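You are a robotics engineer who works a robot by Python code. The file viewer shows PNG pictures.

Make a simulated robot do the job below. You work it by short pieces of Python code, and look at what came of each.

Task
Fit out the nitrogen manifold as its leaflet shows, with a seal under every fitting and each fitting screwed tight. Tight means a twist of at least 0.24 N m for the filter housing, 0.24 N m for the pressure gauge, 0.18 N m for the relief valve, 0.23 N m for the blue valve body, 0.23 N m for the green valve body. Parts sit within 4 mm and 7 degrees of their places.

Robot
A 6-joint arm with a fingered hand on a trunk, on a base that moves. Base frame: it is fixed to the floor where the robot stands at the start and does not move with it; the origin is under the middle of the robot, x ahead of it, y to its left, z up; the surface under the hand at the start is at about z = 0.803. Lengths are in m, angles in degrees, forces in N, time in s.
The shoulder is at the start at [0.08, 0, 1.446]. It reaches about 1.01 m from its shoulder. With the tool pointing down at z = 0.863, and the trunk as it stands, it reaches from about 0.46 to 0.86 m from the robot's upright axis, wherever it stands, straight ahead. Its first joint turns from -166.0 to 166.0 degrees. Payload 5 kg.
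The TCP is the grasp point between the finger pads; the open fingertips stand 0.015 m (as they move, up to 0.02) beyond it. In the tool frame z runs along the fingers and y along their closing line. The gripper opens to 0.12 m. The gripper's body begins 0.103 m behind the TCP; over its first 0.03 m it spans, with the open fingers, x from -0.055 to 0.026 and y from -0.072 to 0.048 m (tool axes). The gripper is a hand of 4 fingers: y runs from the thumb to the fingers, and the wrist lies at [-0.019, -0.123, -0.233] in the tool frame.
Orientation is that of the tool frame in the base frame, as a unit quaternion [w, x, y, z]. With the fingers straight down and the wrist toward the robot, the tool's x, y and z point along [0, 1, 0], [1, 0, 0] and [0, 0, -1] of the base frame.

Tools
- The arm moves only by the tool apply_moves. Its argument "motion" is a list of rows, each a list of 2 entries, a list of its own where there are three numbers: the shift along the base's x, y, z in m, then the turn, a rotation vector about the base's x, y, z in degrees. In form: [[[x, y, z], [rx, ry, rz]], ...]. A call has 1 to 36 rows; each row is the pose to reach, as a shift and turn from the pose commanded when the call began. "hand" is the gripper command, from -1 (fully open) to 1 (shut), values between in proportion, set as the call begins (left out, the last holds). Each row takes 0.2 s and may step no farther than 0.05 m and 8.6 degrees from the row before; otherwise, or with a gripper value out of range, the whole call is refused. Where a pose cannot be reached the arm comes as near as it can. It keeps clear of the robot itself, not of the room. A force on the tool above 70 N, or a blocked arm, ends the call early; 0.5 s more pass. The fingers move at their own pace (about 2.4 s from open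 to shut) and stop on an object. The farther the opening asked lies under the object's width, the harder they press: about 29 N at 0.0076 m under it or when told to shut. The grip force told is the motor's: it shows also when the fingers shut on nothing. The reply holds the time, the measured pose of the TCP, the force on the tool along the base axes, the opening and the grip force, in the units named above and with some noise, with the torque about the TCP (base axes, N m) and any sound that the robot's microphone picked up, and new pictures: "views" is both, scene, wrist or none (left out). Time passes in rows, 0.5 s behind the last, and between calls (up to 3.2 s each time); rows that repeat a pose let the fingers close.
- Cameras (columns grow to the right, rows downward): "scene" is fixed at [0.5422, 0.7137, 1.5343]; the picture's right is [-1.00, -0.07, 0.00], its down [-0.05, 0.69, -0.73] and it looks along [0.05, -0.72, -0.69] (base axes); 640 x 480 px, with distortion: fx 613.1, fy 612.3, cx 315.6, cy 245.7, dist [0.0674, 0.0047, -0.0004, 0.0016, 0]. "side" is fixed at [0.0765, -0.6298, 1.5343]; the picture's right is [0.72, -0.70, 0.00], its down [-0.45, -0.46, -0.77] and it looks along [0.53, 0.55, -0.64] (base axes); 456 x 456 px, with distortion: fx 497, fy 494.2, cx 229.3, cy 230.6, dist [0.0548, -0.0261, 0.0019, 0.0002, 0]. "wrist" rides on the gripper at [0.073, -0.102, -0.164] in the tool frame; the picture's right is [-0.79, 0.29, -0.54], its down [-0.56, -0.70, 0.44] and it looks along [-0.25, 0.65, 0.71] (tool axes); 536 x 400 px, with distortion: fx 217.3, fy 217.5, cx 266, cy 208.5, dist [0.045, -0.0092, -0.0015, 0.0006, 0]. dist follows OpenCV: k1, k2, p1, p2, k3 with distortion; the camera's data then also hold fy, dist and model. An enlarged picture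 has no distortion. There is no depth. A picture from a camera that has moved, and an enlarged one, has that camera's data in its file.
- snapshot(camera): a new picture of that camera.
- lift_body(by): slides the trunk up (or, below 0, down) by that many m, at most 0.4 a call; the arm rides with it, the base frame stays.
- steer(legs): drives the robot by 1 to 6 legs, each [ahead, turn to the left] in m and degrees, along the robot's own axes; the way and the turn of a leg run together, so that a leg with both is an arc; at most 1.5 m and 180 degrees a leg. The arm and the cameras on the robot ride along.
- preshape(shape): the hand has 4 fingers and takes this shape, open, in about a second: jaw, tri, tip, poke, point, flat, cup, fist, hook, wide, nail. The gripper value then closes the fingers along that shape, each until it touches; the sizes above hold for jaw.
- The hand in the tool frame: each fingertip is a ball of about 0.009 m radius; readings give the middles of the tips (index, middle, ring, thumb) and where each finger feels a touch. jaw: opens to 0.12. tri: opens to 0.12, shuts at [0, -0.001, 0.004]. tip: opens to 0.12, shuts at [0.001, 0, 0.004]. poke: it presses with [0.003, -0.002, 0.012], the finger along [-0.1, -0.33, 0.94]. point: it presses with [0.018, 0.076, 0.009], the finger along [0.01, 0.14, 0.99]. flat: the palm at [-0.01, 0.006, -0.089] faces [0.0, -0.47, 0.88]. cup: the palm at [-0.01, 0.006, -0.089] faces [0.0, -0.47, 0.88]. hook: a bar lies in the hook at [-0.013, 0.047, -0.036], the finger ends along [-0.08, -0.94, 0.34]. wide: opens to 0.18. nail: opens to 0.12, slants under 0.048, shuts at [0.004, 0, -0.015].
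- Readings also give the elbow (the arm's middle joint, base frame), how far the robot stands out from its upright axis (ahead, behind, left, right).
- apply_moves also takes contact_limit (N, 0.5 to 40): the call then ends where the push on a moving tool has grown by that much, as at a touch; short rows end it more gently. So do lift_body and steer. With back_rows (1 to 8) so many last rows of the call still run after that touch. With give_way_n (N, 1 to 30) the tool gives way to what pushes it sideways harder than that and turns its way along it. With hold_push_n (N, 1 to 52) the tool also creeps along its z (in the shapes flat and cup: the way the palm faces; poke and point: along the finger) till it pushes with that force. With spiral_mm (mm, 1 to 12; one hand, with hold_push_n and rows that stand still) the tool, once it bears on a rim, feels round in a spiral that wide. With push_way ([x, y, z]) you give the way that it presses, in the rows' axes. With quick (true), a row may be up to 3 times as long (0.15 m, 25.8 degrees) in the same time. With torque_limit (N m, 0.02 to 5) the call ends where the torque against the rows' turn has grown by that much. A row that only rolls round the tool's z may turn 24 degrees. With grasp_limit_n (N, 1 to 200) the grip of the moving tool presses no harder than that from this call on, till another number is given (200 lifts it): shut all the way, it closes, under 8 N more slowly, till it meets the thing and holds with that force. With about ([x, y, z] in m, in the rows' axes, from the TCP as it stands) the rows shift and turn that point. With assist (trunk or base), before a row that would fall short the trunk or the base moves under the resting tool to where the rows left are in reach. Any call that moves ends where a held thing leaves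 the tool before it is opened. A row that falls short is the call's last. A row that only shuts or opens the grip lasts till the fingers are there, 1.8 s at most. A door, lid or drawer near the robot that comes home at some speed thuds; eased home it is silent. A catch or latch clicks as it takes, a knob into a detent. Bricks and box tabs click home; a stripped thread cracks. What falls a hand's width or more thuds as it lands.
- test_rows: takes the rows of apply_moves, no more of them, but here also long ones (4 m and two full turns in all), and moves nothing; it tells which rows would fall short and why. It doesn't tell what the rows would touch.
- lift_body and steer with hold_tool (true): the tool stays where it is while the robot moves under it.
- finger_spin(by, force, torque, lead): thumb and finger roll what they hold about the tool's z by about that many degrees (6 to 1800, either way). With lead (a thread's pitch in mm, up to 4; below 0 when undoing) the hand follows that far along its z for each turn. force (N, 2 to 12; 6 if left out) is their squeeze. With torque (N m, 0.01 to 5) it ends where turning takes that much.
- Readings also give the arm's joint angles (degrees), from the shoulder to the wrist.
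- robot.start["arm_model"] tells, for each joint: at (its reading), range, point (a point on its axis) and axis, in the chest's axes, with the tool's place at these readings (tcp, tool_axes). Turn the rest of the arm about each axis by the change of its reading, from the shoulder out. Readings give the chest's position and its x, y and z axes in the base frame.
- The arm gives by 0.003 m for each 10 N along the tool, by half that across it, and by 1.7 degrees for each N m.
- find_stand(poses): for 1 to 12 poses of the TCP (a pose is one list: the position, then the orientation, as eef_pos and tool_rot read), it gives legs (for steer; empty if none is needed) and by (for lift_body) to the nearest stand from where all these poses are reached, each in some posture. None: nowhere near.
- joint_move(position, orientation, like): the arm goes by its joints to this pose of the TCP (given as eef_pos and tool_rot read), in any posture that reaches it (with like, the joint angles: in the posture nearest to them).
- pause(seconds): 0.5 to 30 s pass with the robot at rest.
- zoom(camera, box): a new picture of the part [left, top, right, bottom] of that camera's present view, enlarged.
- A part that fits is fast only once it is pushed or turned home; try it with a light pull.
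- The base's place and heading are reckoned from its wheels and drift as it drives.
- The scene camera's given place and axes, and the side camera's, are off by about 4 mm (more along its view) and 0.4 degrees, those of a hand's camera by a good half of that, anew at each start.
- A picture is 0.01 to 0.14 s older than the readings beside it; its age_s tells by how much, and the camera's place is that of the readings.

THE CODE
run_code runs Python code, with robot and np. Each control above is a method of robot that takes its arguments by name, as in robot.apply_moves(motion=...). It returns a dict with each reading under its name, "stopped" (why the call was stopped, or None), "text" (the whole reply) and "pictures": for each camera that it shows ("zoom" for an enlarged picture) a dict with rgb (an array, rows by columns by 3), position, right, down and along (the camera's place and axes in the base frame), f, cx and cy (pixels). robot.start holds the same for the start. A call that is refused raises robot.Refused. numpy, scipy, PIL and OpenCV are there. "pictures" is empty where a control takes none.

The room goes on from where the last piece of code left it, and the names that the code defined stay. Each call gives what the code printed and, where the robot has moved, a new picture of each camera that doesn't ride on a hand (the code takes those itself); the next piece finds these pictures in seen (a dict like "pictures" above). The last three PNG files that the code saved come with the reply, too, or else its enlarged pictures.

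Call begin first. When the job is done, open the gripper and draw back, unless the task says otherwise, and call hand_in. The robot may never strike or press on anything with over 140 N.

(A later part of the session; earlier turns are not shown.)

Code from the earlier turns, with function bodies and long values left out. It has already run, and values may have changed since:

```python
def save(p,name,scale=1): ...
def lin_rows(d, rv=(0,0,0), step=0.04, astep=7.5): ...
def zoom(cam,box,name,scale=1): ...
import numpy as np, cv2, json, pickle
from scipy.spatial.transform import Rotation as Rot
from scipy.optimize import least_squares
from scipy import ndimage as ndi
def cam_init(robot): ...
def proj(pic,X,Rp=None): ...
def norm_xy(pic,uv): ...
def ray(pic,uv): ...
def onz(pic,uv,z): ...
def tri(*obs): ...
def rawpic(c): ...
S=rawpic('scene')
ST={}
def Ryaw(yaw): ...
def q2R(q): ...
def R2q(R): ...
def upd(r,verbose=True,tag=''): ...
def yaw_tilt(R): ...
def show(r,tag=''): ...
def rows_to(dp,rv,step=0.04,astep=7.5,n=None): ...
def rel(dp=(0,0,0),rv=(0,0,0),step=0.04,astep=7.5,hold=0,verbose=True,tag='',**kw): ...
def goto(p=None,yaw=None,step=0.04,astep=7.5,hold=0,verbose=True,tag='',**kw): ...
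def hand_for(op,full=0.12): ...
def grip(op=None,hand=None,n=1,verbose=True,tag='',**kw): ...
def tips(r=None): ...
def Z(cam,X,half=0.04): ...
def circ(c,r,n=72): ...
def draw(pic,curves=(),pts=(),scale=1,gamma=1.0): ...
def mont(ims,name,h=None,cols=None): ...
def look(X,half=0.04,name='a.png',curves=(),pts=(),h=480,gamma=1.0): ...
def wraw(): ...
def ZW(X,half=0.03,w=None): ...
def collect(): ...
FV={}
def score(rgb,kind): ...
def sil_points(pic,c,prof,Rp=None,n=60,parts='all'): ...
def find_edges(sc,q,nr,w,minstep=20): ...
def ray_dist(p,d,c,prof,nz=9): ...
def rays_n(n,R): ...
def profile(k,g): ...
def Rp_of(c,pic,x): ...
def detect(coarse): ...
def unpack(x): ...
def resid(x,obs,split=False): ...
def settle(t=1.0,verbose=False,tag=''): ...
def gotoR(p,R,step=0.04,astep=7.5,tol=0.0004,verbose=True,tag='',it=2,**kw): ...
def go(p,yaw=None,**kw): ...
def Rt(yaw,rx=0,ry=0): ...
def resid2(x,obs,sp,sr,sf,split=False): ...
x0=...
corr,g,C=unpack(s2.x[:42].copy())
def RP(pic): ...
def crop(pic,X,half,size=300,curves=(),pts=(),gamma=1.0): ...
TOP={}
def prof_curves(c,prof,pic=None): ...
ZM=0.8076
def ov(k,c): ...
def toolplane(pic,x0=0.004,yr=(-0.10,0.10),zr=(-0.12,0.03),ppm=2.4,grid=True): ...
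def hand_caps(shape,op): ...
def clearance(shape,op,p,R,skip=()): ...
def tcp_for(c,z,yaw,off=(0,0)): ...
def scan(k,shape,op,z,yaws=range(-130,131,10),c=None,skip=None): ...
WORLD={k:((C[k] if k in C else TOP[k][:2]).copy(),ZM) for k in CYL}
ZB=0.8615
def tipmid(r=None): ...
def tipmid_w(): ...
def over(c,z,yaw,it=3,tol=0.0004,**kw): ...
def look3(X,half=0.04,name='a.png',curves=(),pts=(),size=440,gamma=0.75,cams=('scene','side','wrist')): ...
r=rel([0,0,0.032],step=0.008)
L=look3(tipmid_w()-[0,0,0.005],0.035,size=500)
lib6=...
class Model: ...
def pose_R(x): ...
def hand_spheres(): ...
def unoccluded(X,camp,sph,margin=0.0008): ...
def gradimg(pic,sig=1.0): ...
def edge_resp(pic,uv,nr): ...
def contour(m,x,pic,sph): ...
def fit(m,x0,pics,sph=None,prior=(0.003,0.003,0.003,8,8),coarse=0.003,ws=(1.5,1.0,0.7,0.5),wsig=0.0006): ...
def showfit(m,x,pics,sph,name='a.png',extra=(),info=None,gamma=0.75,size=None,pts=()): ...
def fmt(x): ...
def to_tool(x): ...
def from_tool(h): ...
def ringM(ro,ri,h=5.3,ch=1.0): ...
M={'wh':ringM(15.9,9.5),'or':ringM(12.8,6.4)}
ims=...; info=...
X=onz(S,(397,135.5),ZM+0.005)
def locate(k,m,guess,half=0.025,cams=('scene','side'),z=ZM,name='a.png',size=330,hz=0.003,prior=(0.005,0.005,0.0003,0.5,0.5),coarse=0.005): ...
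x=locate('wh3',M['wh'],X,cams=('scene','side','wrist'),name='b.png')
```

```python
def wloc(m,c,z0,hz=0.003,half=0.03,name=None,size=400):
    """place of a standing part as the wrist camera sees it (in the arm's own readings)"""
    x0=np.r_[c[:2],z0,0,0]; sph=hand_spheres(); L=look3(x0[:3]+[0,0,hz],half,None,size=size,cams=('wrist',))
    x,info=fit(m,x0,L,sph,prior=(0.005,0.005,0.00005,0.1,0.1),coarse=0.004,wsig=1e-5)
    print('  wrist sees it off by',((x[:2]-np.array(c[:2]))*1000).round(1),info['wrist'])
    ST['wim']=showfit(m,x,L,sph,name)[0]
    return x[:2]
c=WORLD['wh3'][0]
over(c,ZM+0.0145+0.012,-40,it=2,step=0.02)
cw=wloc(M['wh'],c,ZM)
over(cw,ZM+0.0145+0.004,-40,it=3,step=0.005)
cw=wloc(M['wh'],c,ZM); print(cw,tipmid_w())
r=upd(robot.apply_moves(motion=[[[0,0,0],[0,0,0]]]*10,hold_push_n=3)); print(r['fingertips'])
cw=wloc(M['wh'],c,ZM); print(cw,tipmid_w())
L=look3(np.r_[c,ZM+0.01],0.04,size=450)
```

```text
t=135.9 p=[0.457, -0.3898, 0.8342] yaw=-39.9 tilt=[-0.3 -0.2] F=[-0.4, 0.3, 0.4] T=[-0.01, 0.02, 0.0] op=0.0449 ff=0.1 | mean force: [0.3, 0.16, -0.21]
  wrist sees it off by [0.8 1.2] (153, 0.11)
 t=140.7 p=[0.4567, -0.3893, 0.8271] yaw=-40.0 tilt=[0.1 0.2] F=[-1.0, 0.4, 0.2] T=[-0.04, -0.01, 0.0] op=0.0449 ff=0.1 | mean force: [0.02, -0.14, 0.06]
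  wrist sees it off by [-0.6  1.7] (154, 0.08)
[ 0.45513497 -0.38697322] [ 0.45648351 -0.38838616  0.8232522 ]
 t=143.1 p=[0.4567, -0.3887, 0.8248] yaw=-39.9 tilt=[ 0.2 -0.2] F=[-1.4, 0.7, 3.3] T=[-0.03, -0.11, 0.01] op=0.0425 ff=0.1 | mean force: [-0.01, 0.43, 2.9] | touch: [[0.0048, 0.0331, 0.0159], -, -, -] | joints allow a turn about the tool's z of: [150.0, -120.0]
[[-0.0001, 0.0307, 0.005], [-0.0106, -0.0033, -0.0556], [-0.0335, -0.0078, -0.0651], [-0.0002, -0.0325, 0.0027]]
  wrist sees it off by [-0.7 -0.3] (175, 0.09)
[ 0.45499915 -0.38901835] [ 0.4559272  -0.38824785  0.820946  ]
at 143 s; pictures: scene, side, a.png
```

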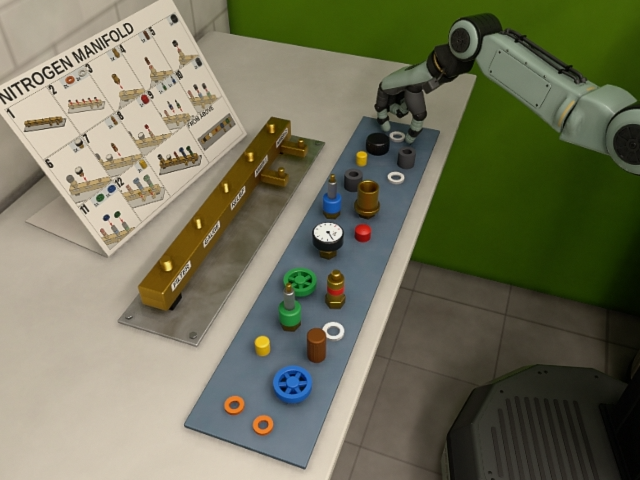

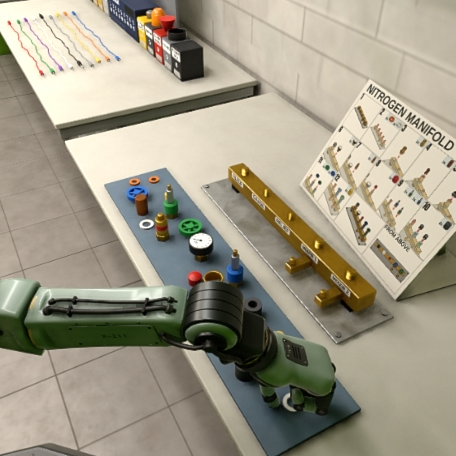

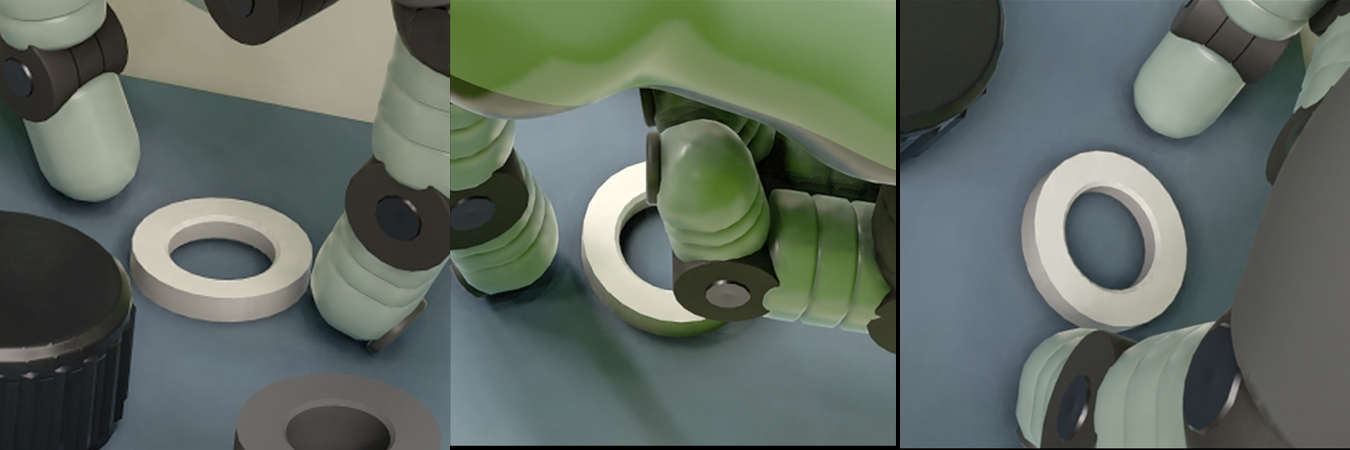

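```python
rel([0,0,0.03],step=0.01,verbose=False); settle(0.5)
upd(robot.preshape(shape='nail'),False); grip(0.042,verbose=False); settle(0.7); print(ST['r']['opening'],ST['r']['fingertips'])
c=WORLD['wh3'][0]
over(c,ZM-0.0055+0.012,-40,it=2,step=0.01)
cw=wloc(M['wh'],c,ZM)
over(cw,ZM-0.0055+0.004,-40,it=2,step=0.005)
def press(n=3,rows=10,**kw): return upd(robot.apply_moves(motion=[[[0,0,0],[0,0,0]]]*rows,hold_push_n=n,**kw))
r=press(3)
def inhand_err(cw): return (((np.r_[cw,0]-np.r_[tipmid_w()[:2],0])@ST['R'])[:2]*1000).round(1)
cw=wloc(M['wh'],c,ZM); print('ring minus pinch, tool xy',inhand_err(cw), r['fingertips'])
L=look3(np.r_[c,ZM+0.01],0.035,size=450,cams=('scene','wrist'))
```

```text
0.042 [[0.0042, 0.03, -0.0147], [-0.0111, -0.0044, -0.0564], [-0.0331, -0.0076, -0.0661], [0.0026, -0.0313, -0.0158]]
 t=151.8 p=[0.454, -0.3921, 0.8122] yaw=-40.1 tilt=[-0.   0.1] F=[-0.1, -1.1, 0.4] T=[0.0, -0.01, 0.02] op=0.042 ff=0.1 | mean force: [-0.21, -0.18, 0.02]
  wrist sees it off by [-0.4  1.7] (151, 0.09)
 t=155.1 p=[0.4534, -0.3914, 0.8063] yaw=-39.8 tilt=[0.4 0.3] F=[0.6, 0.3, -0.4] T=[-0.03, -0.01, -0.03] op=0.042 ff=0.1 | mean force: [0.08, -0.01, -0.17]
 t=157.3 p=[0.4535, -0.3911, 0.803] yaw=-39.7 tilt=[0.6 0. ] F=[0.5, -0.1, 3.9] T=[-0.09, -0.09, -0.03] op=0.0403 ff=0.1 | mean force: [0.28, 0.14, 2.08] | touch: [[0.0068, 0.0246, -0.005], -, -, -] | joints allow a turn about the tool's z of: [140.0, -110.0]
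  wrist sees it off by [-0.   0.2] (174, 0.11)
ring minus pinch, tool xy [0.8 0.9] [[0.0028, 0.0298, -0.0143], [-0.0111, -0.0044, -0.0564], [-0.0331, -0.0076, -0.0661], [0.0026, -0.0313, -0.0158]]
at 157 s; pictures: scene, side, a.png
```

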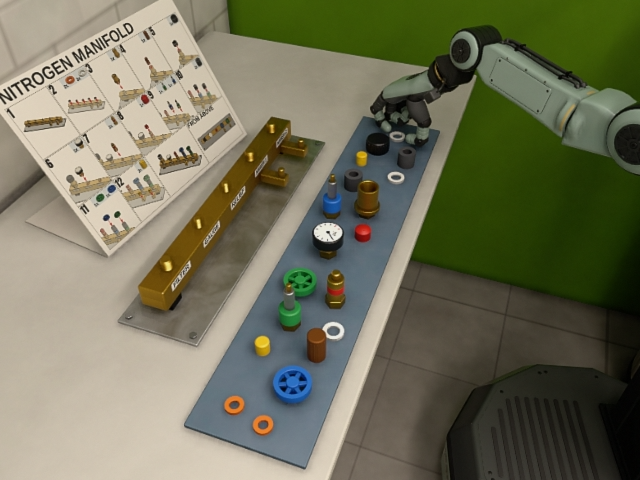

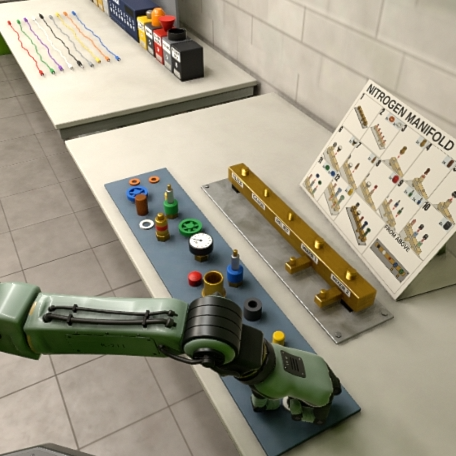

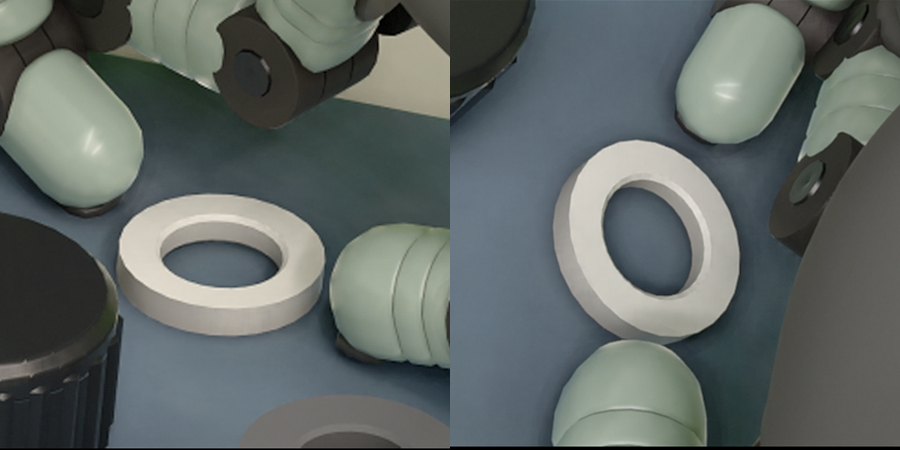

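```python
def Rpitch(yaw,a):
    """a>0 lowers the thumb"""
    return Ryaw(yaw)@Rot.from_rotvec([-a,0,0],degrees=True).as_matrix()
def overR(c,ztip,R,off=None,**kw):
    o=R@(tipmid() if off is None else np.array(off)); return gotoR(np.r_[c[0],c[1],ztip]-o,R,**kw)
Rg=Rpitch(-40,2.5); print((Rg@np.array([0,-0.03,0]))[2])
rel([0,0,0.005],verbose=False); settle(0.5)
overR(c+Ryaw(-40)[:2,0]*0.0008,ZM+0.010+0.003,Rg,it=2,step=0.005)
r=press(3)
cw=wloc(M['wh'],c,ZM); print('ring minus pinch, tool xy',inhand_err(cw), r['fingertips'])
r=upd(robot.apply_moves(motion=[[[0,0,0],[0,0,0]]]*8,hand=1,grasp_limit_n=5,hold_push_n=3)); print(r['fingertips'])
def held(m,x0,cams=('scene','wrist'),half=0.03,hz=0.003,prior=(0.003,0.003,0.003,10,10),size=400,coarse=0.003,extra=(),name=None,wsig=0.001):
    sph=hand_spheres(); L=look3(x0[:3]+[0,0,hz],half,None,size=size,cams=cams)
    x,info=fit(m,x0,L,sph,prior=prior,coarse=coarse,wsig=wsig); h=to_tool(x)
    print('  held',fmt(x),info,'tool',(h[0]*1000).round(1),np.degrees(h[1][:2]).round(1))
    ST['ims']=showfit(m,x,L,sph,name,info=info,extra=extra); ST['info']=info
    return x,h
ims=[]
x,h=held(M['wh'],np.r_[c,ZM,0,0]); ims+=ST['ims']
r=rel([0,0,0.008],step=0.004)
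for i in range(3):
    r=settle([0.5,3,8][i],True); print([r['fingertips'][j] for j in (0,3)])
    x,h=held(M['wh'],from_tool(h)); ims+=ST['ims']
mont(ims,'a.png',380,4)
```

```text
-0.0013085816209600799
 t=161.5 p=[0.4557, -0.3905, 0.8058] yaw=-40.1 tilt=[ 1.6 -1.3] F=[0.1, -0.8, 0.6] T=[-0.01, -0.01, -0.02] op=0.0409 ff=0.0 | mean force: [-0.19, 0.2, 0.27]
 t=163.9 p=[0.4558, -0.3914, 0.8032] yaw=-40.1 tilt=[ 1.6 -1.3] F=[-0.7, 0.4, 3.8] T=[0.09, 0.1, -0.01] op=0.0421 ff=0.0 | mean force: [-0.59, 0.38, 2.11] | touch: [-, -, -, [0.0028, -0.0319, -0.0064]] | joints allow a turn about the tool's z of: [150.0, -120.0]
  wrist sees it off by [-0.3  1. ] (162, 0.08)
ring minus pinch, tool xy [-0.6 -1.8] [[0.0036, 0.0298, -0.0147], [-0.0111, -0.0044, -0.0564], [-0.0331, -0.0076, -0.0661], [0.0027, -0.0304, -0.0172]]
 t=166.7 p=[0.4559, -0.3913, 0.8036] yaw=-40.0 tilt=[ 1.8 -1.3] F=[1.4, 0.1, 2.0] T=[-0.02, -0.01, -0.03] op=0.0246 ff=4.7 | mean force: [-0.06, 0.04, 3.18] | touch: [[0.006, 0.0148, -0.0098], -, -, [0.0014, -0.016, -0.0089]] | joints allow a turn about the tool's z of: [150.0, -120.0]
[[0.0042, 0.0205, -0.0148], [-0.0109, -0.0038, -0.0677], [-0.0345, -0.006, -0.076], [0.0034, -0.0226, -0.0155]]
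  held [0.4564 -0.3867 0.8085] tilt [0.2 0.5] {'scene': (130, 0.09), 'wrist': (122, 0.09), 'wsh': [0.3, 0.1]} tool [ 3.8 -2.3 -5. ] [0.2 2.7]
 t=167.4 p=[0.4551, -0.391, 0.81] yaw=-40.0 tilt=[ 1.8 -1.3] F=[-1.0, 0.4, 0.3] T=[0.01, 0.01, 0.02] op=0.0238 ff=4.1 | touch: [[0.0027, 0.0142, -0.0073], -, -, [0.0, -0.0155, -0.0072]] | joints allow a turn about the tool's z of: [150.0, -120.0]
 t=167.9 p=[0.4552, -0.3911, 0.8098] yaw=-40.2 tilt=[ 1.7 -1.2] F=[-0.1, 0.6, 0.0] T=[-0.03, -0.04, 0.01] op=0.0238 ff=5.2 | mean force: [0.04, -0.09, 0.03] | touch: [[0.0027, 0.0142, -0.0073], -, -, [-0.0002, -0.0158, -0.0071]]
[[0.0045, 0.0198, -0.0156], [0.0034, -0.0226, -0.0155]]
  held [0.4565 -0.3858 0.8148] tilt [0.8 1.6] {'scene': (132, 0.07), 'wrist': (126, 0.07), 'wsh': [-0.4, 1.2]} tool [ 4.9 -2.2 -5. ] [0.6 3.9]
 t=170.9 p=[0.4552, -0.3911, 0.8097] yaw=-40.2 tilt=[ 1.7 -1.2] F=[-0.4, 0.3, -0.2] T=[-0.01, -0.01, 0.01] op=0.0238 ff=4.4 | mean force: [-0.09, -0.01, 0.02] | touch: [[0.0038, 0.0134, -0.0071], -, -, [0.0003, -0.0153, -0.0067]]
[[0.0045, 0.0198, -0.0156], [0.0034, -0.0226, -0.0155]]
  held [0.4566 -0.3857 0.8149] tilt [0.8 1.6] {'scene': (132, 0.07), 'wrist': (124, 0.08), 'wsh': [-0.4, 1.1]} tool [ 5.  -2.3 -5.2] [0.6 3.9]
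 t=178.9 p=[0.4552, -0.3912, 0.8097] yaw=-40.2 tilt=[ 1.7 -1.2] F=[-0.7, -0.2, 0.0] T=[-0.02, 0.03, 0.01] op=0.0244 ff=3.1 | mean force: [0.03, 0.02, -0.02] | touch: [[-0.001, 0.0138, -0.0071], -, -, [0.001, -0.0166, -0.0075]]
[[0.0045, 0.0198, -0.0156], [0.0029, -0.0234, -0.017]]
  held [0.4566 -0.3851 0.8148] tilt [2.1 3.7] {'scene': (134, 0.07), 'wrist': (129, 0.07), 'wsh': [-0.5, 1.1]} tool [ 5.6 -2.7 -5.2] [0.9 6.2]
at 179 s; pictures: scene, side, a.png
```

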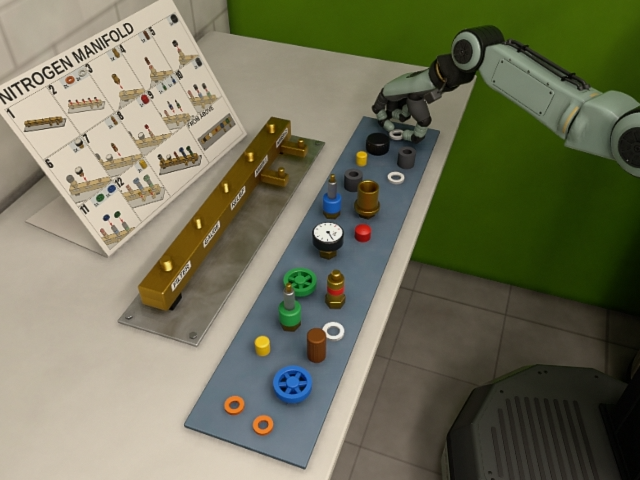

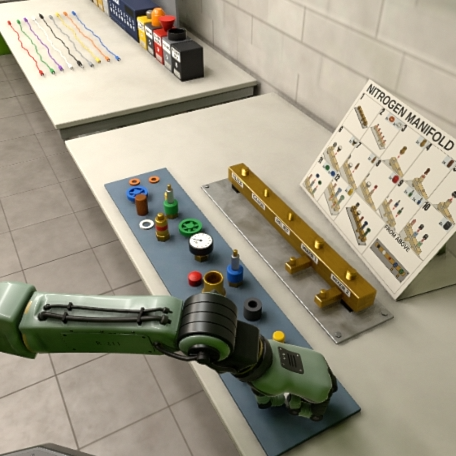

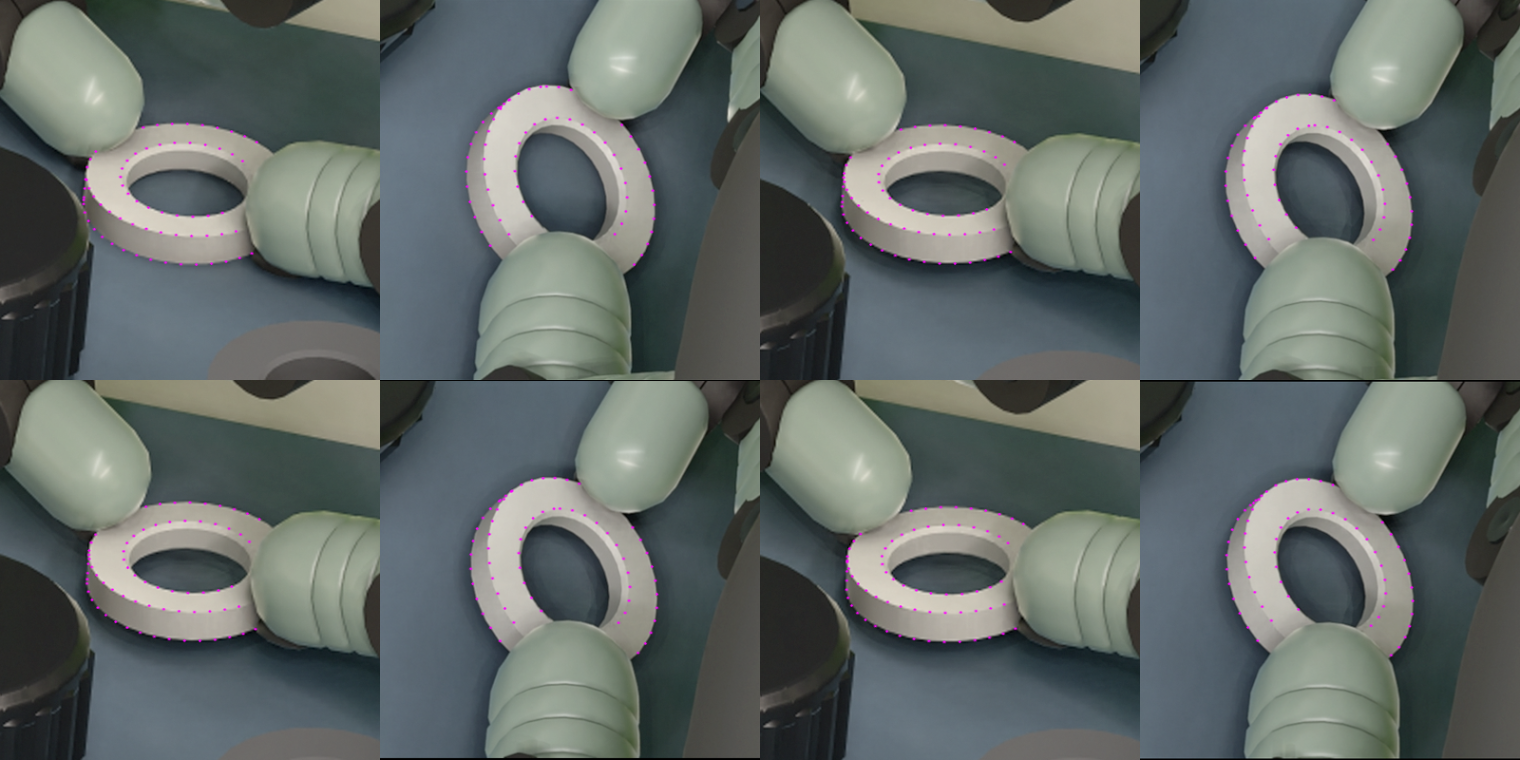

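```python
ims=[]
def inhand(m,h,**kw):
    x,h=held(m,from_tool(h),**kw); return h
for i in range(3):
    rows=[[[0,-0.015,0.004],[0,0,0]],[[0,-0.025,0.012],[0,0,0]],[[0,-0.01,0.004],[0,0,0]],[[0,0,0],[0,0,0]]]*2
    r=upd(robot.apply_moves(motion=rows)); 
    if r['stopped']: break
    settle(0.5); h=inhand(M['wh'],h); ims+=ST['ims']; print([r['fingertips'][j] for j in (0,3)])
if ims: mont(ims,'a.png',380,4)
```

```text
t=181.0 p=[0.4556, -0.3917, 0.8095] yaw=-40.2 tilt=[ 1.8 -1.3] F=[0.1, -0.5, 0.3] T=[0.05, 0.0, 0.0] op=0.0234 ff=2.8 | touch: [[-0.0009, 0.0132, -0.0069], -, -, [0.0017, -0.0158, -0.0082]] | joints allow a turn about the tool's z of: [150.0, -120.0]
  held [0.4562 -0.3865 0.8133] tilt [0.4 2.6] {'scene': (133, 0.07), 'wrist': (129, 0.09), 'wsh': [0.2, 1.1]} tool [ 4.5 -2.6 -3.8] [1.5 4.2]
[[0.0045, 0.0198, -0.0156], [0.0032, -0.0228, -0.0158]]
 t=183.4 p=[0.456, -0.3921, 0.8095] yaw=-40.2 tilt=[ 1.8 -1.3] F=[-0.6, -0.4, -0.1] T=[0.04, -0.01, -0.03] op=0.0233 ff=3.1 | touch: [[-0.0009, 0.0134, -0.0068], -, -, [0.0007, -0.0159, -0.0076]] | joints allow a turn about the tool's z of: [150.0, -120.0]
  held [0.4569 -0.3858 0.8146] tilt [0.4 2.5] {'scene': (131, 0.06), 'wrist': (128, 0.09), 'wsh': [-1.4, -0.7]} tool [ 5.5 -3.3 -5.1] [1.4 4.3]
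[[0.0045, 0.0198, -0.0156], [0.0032, -0.0228, -0.0158]]
 t=185.9 p=[0.4551, -0.3905, 0.8103] yaw=-40.2 tilt=[ 1.8 -1.4] F=[0.1, 0.4, 0.1] T=[-0.01, -0.05, -0.01] op=0.0233 ff=2.6 | touch: [[-0.0004, 0.0132, -0.0072], -, -, [0.0017, -0.0158, -0.0083]] | joints allow a turn about the tool's z of: [160.0, -120.0]
  held [0.4559 -0.3846 0.8154] tilt [0.4 2.4] {'scene': (132, 0.07), 'wrist': (128, 0.08), 'wsh': [-1.3, 0.8]} tool [ 5.1 -3.  -5.2] [1.4 4.2]
[[0.0045, 0.0198, -0.0156], [0.0032, -0.0228, -0.0158]]
at 186 s; pictures: scene, side, a.png
```

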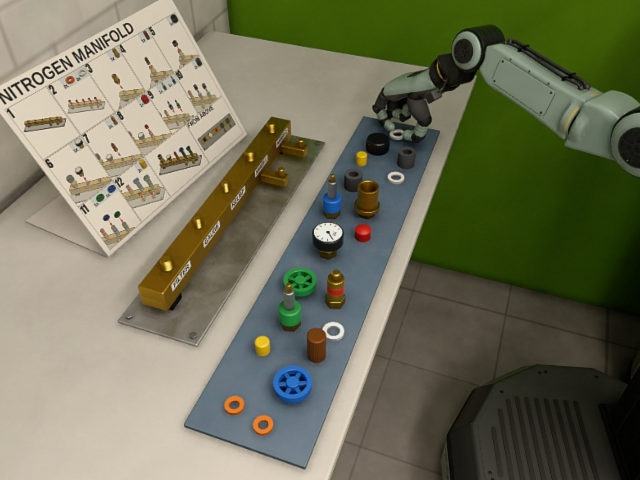

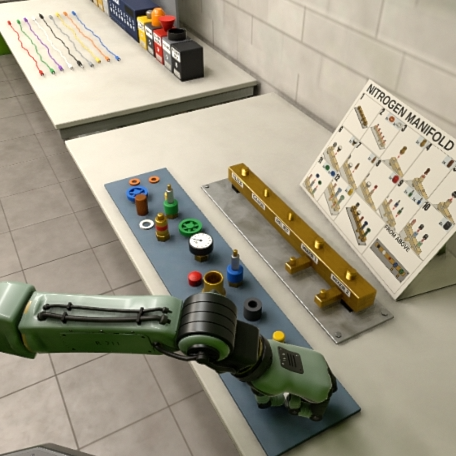

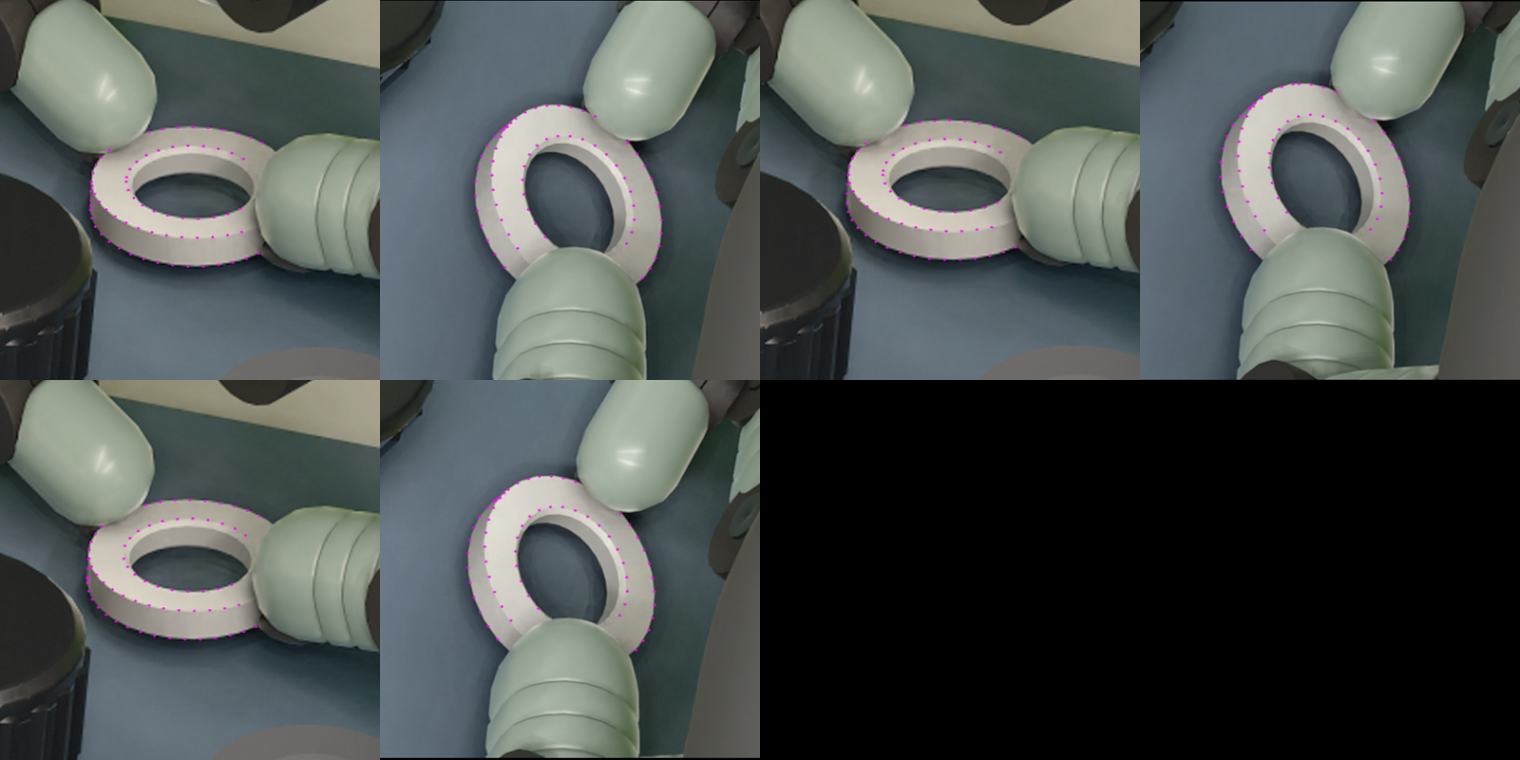

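```python
lib7=r'''
OCC=[]
_contour0=contour
def contour(m,x,pic,sph):
    P,X,uv,nr=_contour0(m,x,pic,sph); p=RP(pic)[1]
    for mo,xo in OCC:
        if mo is m or len(X)==0: continue
        d=p-X; d/=np.linalg.norm(d,axis=1,keepdims=True); t=np.arange(0.0005,0.12,0.0005)
        Y=(X[:,None]+t[None,:,None]*d[:,None]-xo[:3])@pose_R(xo)
        k=~mo.inside(Y,0.00005).any(1); P,X,uv,nr=P[k],X[k],uv[k],nr[k]
    return P,X,uv,nr
def path(wps,R=None,step=0.025,astep=7,verbose=True,**kw):
    """through way points, rows eased at the start and the end; the turn is spread over the way"""
    W=np.array([ST['p']]+[np.array(w,float) for w in wps]); s=np.r_[0,np.cumsum(np.linalg.norm(np.diff(W,axis=0),axis=1))]
    rv=np.zeros(3) if R is None else Rot.from_matrix(R@ST['R'].T).as_rotvec(degrees=True)
    n=int(min(36,max(2,np.ceil(1.3*s[-1]/step),np.ceil(1.3*np.linalg.norm(rv)/astep))))
    u=np.arange(1,n+1)/n; v=np.minimum(1,np.minimum(u-0.5/n,1-u+0.5/n)/0.2+0.05); u=np.cumsum(v)/v.sum()
    rows=[[[float(np.interp(a*s[-1],s,W[:,i])-W[0,i]) for i in range(3)],[float(b) for b in rv*a]] for a in u]
    r=upd(robot.apply_moves(motion=rows,**kw),False)
    if r['stopped'] or 'out of reach' in r['text']: show(r,'STOP'); raise RuntimeError(str(r['stopped']))
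    return settle(0.6,verbose)
def studM(r,h=17.5,ch=1.5): return Model([(0,0),(r,0),(r,h-ch),(r-ch,h),(0,h)],[(r,0),(r-ch,h),(r,h-ch)],[(r,0,h-ch)])
def wshift(m,xs,L,sph,coarse=0.003):
    """image shift of the wrist picture from a fixed thing of known pose; returns the picture made true"""
    p=L['wrist']; x,info=fit(m,xs,{'wrist':p},sph,prior=(1e-6,1e-6,1e-6,1e-3,1e-3),coarse=coarse,wsig=0.01)
    q=dict(p); k=p['f']/((xs[:3]-RP(p)[1])@RP(p)[0][2])/1000; q['cx']+=info['wsh'][0]*k; q['cy']+=info['wsh'][1]*k
    return q,info
def align(m,h,ms,xs,half=0.03,hz=0.0,cams=('scene','side','wrist'),name='a.png',size=420,prior=(0.003,0.003,0.002,6,6),coarse=0.003,hs=None):
    """pose of the held part, with the wrist picture tied to the fixed thing (ms at xs)"""
    global OCC
    sph=hand_spheres(); x0=from_tool(h); L=look3(x0[:3]+[0,0,hz],half,None,size=size,cams=cams)
    OCC=[]; x,info=fit(m,x0,L,sph,prior=prior,coarse=coarse,wsig=0.0015)
    OCC=[(m,x),(ms,xs)]
    if 'wrist' in L:
        L['wrist'],i2=wshift(ms,xs,L,sph)
        x,info=fit(m,x,L,sph,prior=prior,coarse=0.002,wsig=0.0001); info['tie']=i2
    ims=[draw(p,[a[::2] for a in (contour(m,x,p,sph)[1],contour(ms,xs,p,sph)[1]) if len(a)],gamma=0.75) for p in L.values()]
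    OCC=[]; ST['ims']=ims
    if name: mont(ims,name)
    print('  part',fmt(x),'off',((x[:2]-xs[:2])*1000).round(1),info)
    return x
'''
open('lib7.py','w').write(lib7); exec(lib7)
M['sb']=studM(8.9); M['ss']=studM(5.9)
def xs_of(k): return np.r_[TOP[k][:2],ZB,0,0]
Rh=Rpitch(-20,0)
tgt=np.r_[TOP['s5'][:2],0.886]-Rh@h[0]
path([ST['p']+[0.0,-0.005,0.035],[0.58,-0.38,0.86],[0.64,-0.35,0.89],tgt+[0,0,0.008],tgt],Rh)
x=align(M['wh'],h,M['sb'],xs_of('s5'))
```

```text
t=190.8 p=[0.71, -0.32, 0.8793] yaw=-20.0 tilt=[ 0.3 -0.2] F=[-0.1, 0.1, 0.5] T=[0.0, 0.01, 0.04] op=0.0219 ff=3.6 | mean force: [-0.22, 0.11, 0.2] | touch: [[0.002, 0.0135, -0.0063], -, -, [0.0004, -0.0158, -0.0068]]
  part [0.7102 -0.3149 0.8822] tilt [0.3 4.6] off [ 2.2 -1.9] {'scene': (142, 0.12), 'side': (120, 0.15), 'wrist': (129, 0.11), 'wsh': [0.0, -0.0], 'tie': {'wrist': (54, 0.07), 'wsh': [0.5, 0.3]}}
at 191 s; pictures: scene, side, a.png
```

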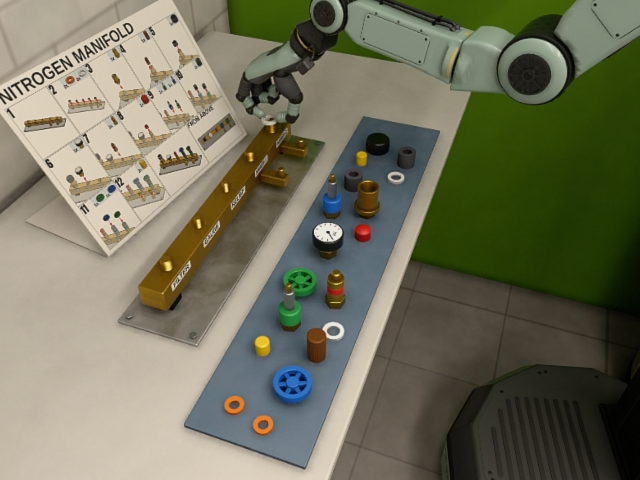

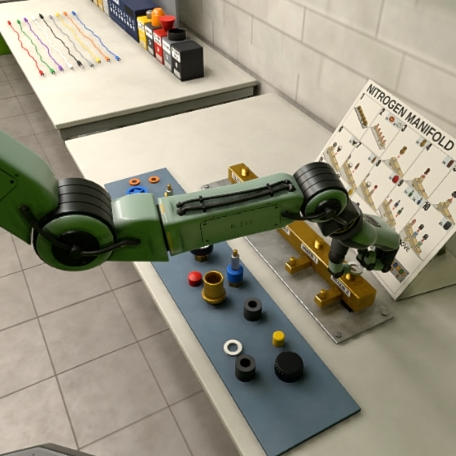

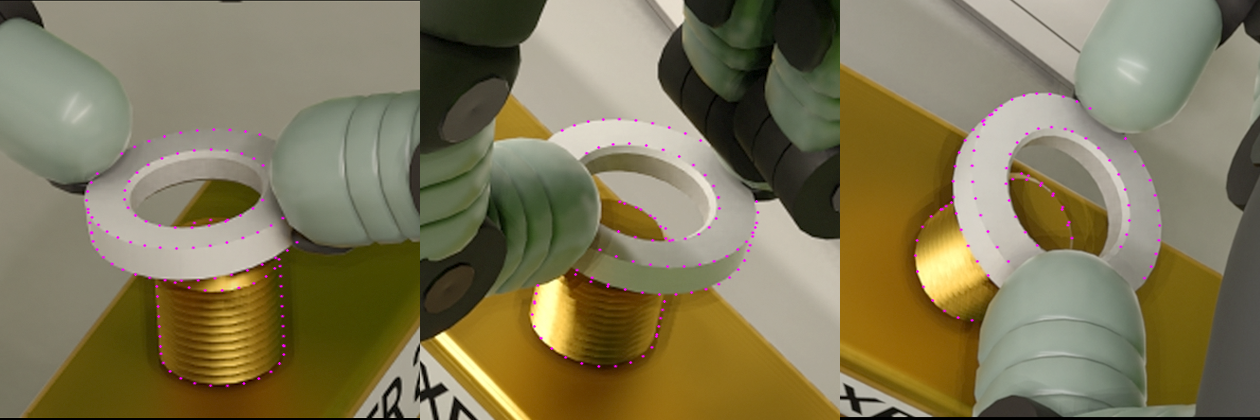

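```python
def nudge(x,goal,level=1.0,verbose=False,t=0.5):
    """shift the held part (pose x) to the goal, and level it about itself"""
    rv=-np.r_[x[3],x[4],0]*level; Rr=Rot.from_rotvec(rv).as_matrix()
    dp=(np.array(goal)+Rr@(ST['p']-x[:3]))-ST['p']
    r=rel(dp,np.degrees(rv),verbose=False,step=0.01)
    if r['stopped']: show(r,'STOP'); raise RuntimeError(r['stopped'])
    return settle(t,verbose)
xs=xs_of('s5')
for i in range(3):
    h=to_tool(x); nudge(x,np.r_[xs[:2],0.881],0.8 if i==0 else 0,True)
    x=align(M['wh'],h,M['sb'],xs,coarse=0.002)
    if np.linalg.norm(x[:2]-xs[:2])<0.0008: break
h=to_tool(x); ims=ST['ims']
if np.linalg.norm(x[:2]-xs[:2])<0.0012:
    r=rel([*(xs[:2]-x[:2])*0.5,ZB-x[2]+0.0005],step=0.003,contact_limit=2.0)
    x=align(M['wh'],h,M['sb'],xs,name=None); ims+=ST['ims']
mont(ims,'a.png',400,3)
```

```text
t=192.0 p=[0.7072, -0.3174, 0.8793] yaw=-20.2 tilt=[ 3.9 -0.4] F=[-0.6, 0.4, 0.2] T=[0.0, 0.03, 0.03] op=0.0219 ff=3.7 | mean force: [-0.14, 0.02, 0.07] | touch: [[0.0014, 0.014, -0.0059], -, -, [0.0011, -0.0163, -0.0079]]
  part [0.7075 -0.3127 0.8817] tilt [0.1 1. ] off [-0.5  0.3] {'scene': (145, 0.1), 'side': (107, 0.14), 'wrist': (125, 0.08), 'wsh': [-0.0, 0.0], 'tie': {'wrist': (55, 0.04), 'wsh': [0.7, 0.2]}}
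 t=193.7 p=[0.7074, -0.3184, 0.8583] yaw=-20.2 tilt=[ 3.9 -0.4] F=[0.0, -0.1, 0.0] T=[0.04, 0.02, 0.01] op=0.022 ff=3.7 | touch: [[0.0024, 0.014, -0.0062], -, -, [0.0015, -0.016, -0.0069]] | joints allow a turn about the tool's z of: [90.0, -50.0]
  part [0.7076 -0.3133 0.8616] tilt [-0.1  1. ] off [-0.4 -0.3] {'scene': (115, 0.1), 'side': (81, 0.08), 'wrist': (100, 0.07), 'wsh': [-0.0, 0.1], 'tie': {'wrist': (110, 0.07), 'wsh': [0.2, 0.8]}}
at 194 s; pictures: scene, side, a.png
```

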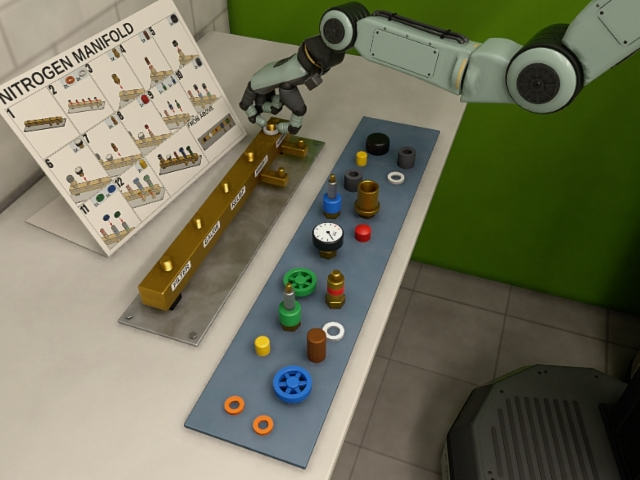

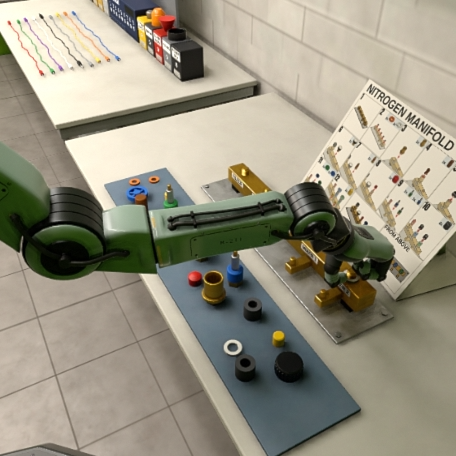

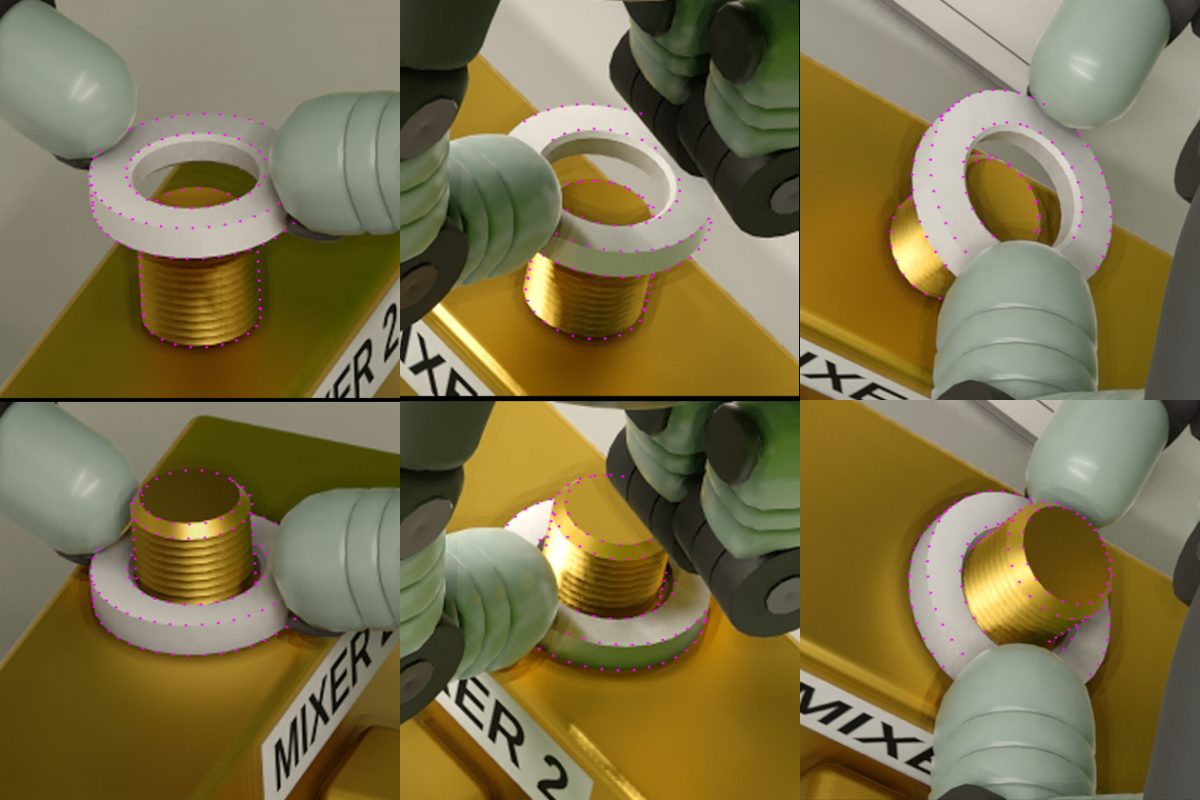

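```python
grip(0.042); rel([0,0,0.04],step=0.01,verbose=False); settle(0.5)
WORLD['wh3']=(TOP['s5'][:2].copy(),ZB)
x=locate('wh3',M['wh'],TOP['s5'],z=ZB,prior=(0.002,0.002,0.002,5,5),coarse=0.002,name='b.png')
print(robot.test_rows(motion=[[list(np.array([0.685,0.27,0.95])-ST['p']),list(Rot.from_matrix(Ryaw(70)@ST['R'].T).as_rotvec(degrees=True))],[list(np.array([0.685,0.27,0.80])-ST['p']),list(Rot.from_matrix(Ryaw(70)@ST['R'].T).as_rotvec(degrees=True))]])['text'])
def ring_down(k,yaw,op,pitch=2.0):
    m=M[k[:2]]; c=WORLD[k][0]; Rg=Rpitch(yaw,pitch)
    overR(c,ZM+0.010+0.014,Rg,it=2,step=0.02,tol=0.001,verbose=False)
    cw=wloc(m,c,ZM)
    overR((cw+c)/2,ZM+0.010+0.004,Rg,it=2,step=0.005,verbose=False)
    for i in range(3):
        r=press(3); cw=wloc(m,c,ZM); e=inhand_err(cw); print('  ring minus pinch, tool xy',e,[r['fingertips'][j] for j in (0,3)])
        if abs(e[0])<1.0 and abs(e[1])<2.5: return True
        d=cw-tipmid_w()[:2]; rel([0,0,0.003],verbose=False); rel([d[0],d[1],0],verbose=False); settle(0.5)
    return False
def ring_shut(k,lim=5):
    m=M[k[:2]]; c=WORLD[k][0]
    r=upd(robot.apply_moves(motion=[[[0,0,0],[0,0,0]]]*8,hand=1,grasp_limit_n=lim,hold_push_n=3)); print('  ',[r['fingertips'][j] for j in (0,3)])
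    x,h=held(m,np.r_[c,ZM,0,0],cams=('scene','side','wrist'),half=0.026); ims=ST['ims']
    r=rel([0,0,0.008],step=0.004); r=settle(2.5,True); print('  ',[r['fingertips'][j] for j in (0,3)])
    x,h=held(m,from_tool(h),cams=('scene','side','wrist'),half=0.026); ims+=ST['ims']; mont(ims,'a.png',380,3)
    return h
path([[ST['p'][0],ST['p'][1],0.95],[0.70,0.0,0.96],[0.685,0.27,0.95]],Ryaw(70),step=0.035)
grip(0.036,verbose=False); settle(0.5)
ok=ring_down('or1',70,0.036)
if ok: h=ring_shut('or1')
```

```text
t=195.1 p=[0.7074, -0.3185, 0.8586] yaw=-20.2 tilt=[ 3.9 -0.4] F=[0.2, 0.6, 0.1] T=[0.0, 0.02, 0.01] op=0.0415 ff=0.1 | mean force: [0.04, -0.28, 0.1] | joints allow a turn about the tool's z of: [90.0, -50.0]
wh3 [0.7076 -0.3132 0.8610] tilt [ 1.1 -0.4] {'scene': (180, 0.15), 'side': (169, 0.09)}
every row is in reach
fingertips at the last pose, as now bent (base frame): [[0.692, 0.301, 0.816], [0.693, 0.264, 0.857], [0.713, 0.253, 0.866], [0.671, 0.244, 0.817]]
 t=202.5 p=[0.6858, 0.2729, 0.951] yaw=70.2 tilt=[0.1 0.1] F=[0.0, 0.5, -0.2] T=[0.02, 0.01, 0.03] op=0.0416 ff=0.1 | mean force: [0.0, -0.21, -0.17]
  wrist sees it off by [ 0.3 -1.7] (107, 0.07)
 t=214.3 p=[0.6888, 0.2698, 0.8029] yaw=70.1 tilt=[0.4 1.7] F=[-1.6, 0.6, 2.7] T=[-0.07, 0.01, -0.05] op=0.0364 ff=0.0 | mean force: [-0.38, 0.05, 2.07] | touch: [[0.0079, 0.0229, -0.0041], -, -, [0.003, -0.0289, -0.0074]] | joints allow a turn about the tool's z of: [120.0, -10.0]
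  wrist sees it off by [ 0.2 -3.4] (123, 0.08)
  ring minus pinch, tool xy [-0.6 -2.9] [[0.0031, 0.0275, -0.0152], [0.0028, -0.0279, -0.0171]]
 t=218.2 p=[0.6878, 0.266, 0.8024] yaw=70.1 tilt=[0.5 1.7] F=[-0.5, 0.8, 4.1] T=[-0.07, 0.07, -0.02] op=0.0363 ff=0.1 | mean force: [0.01, -0.47, 2.48] | touch: [-, -, -, [0.003, -0.0275, -0.0072]] | joints allow a turn about the tool's z of: [120.0, -10.0]
  wrist sees it off by [ 0.5 -2. ] (150, 0.13)
  ring minus pinch, tool xy [-0.3  1.9] [[0.0028, 0.0286, -0.0148], [0.0035, -0.0281, -0.0164]]
 t=220.4 p=[0.6878, 0.2658, 0.8025] yaw=70.0 tilt=[0.4 1.8] F=[0.0, -0.3, 2.6] T=[0.0, 0.02, -0.02] op=0.019 ff=4.5 | mean force: [-0.41, -0.42, 3.3] | touch: [[0.0013, 0.011, -0.0083], -, -, [0.0041, -0.0137, -0.011]] | joints allow a turn about the tool's z of: [120.0, -10.0]
   [[0.0046, 0.0178, -0.0155], [0.0031, -0.0212, -0.0164]]
  held [0.6839 0.2673 0.8077] tilt [-0.8 -0.2] {'scene': (96, 0.08), 'side': (59, 0.11), 'wrist': (63, 0.13), 'wsh': [2.7, 0.1]} tool [ 4.2  0.3 -5.1] [0.7 2.5]
 t=221.3 p=[0.687, 0.2673, 0.8079] yaw=70.0 tilt=[0.4 1.8] F=[-0.5, 0.0, -0.7] T=[0.01, 0.0, 0.01] op=0.0186 ff=5.3 | touch: [[0.0003, 0.0106, -0.0081], -, -, [0.0032, -0.0138, -0.0079]] | joints allow a turn about the tool's z of: [120.0, -10.0]
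 t=223.8 p=[0.6872, 0.2672, 0.8079] yaw=70.0 tilt=[0.4 1.8] F=[-0.6, -0.3, 0.1] T=[-0.01, 0.04, 0.01] op=0.0186 ff=4.9 | mean force: [0.01, 0.03, 0.04] | touch: [[-0.0007, 0.0113, -0.0074], -, -, [0.003, -0.0135, -0.0083]]
   [[0.0057, 0.0175, -0.0146], [0.0031, -0.0212, -0.0164]]
  held [0.6834 0.2675 0.8139] tilt [ 3.6 -2.8] {'scene': (90, 0.08), 'side': (57, 0.11), 'wrist': (93, 0.09), 'wsh': [2.3, 1.9]} tool [ 3.7 -0.8 -6. ] [ 1.6 -2.5]
at 224 s; pictures: scene, side, b.png, a.png
```

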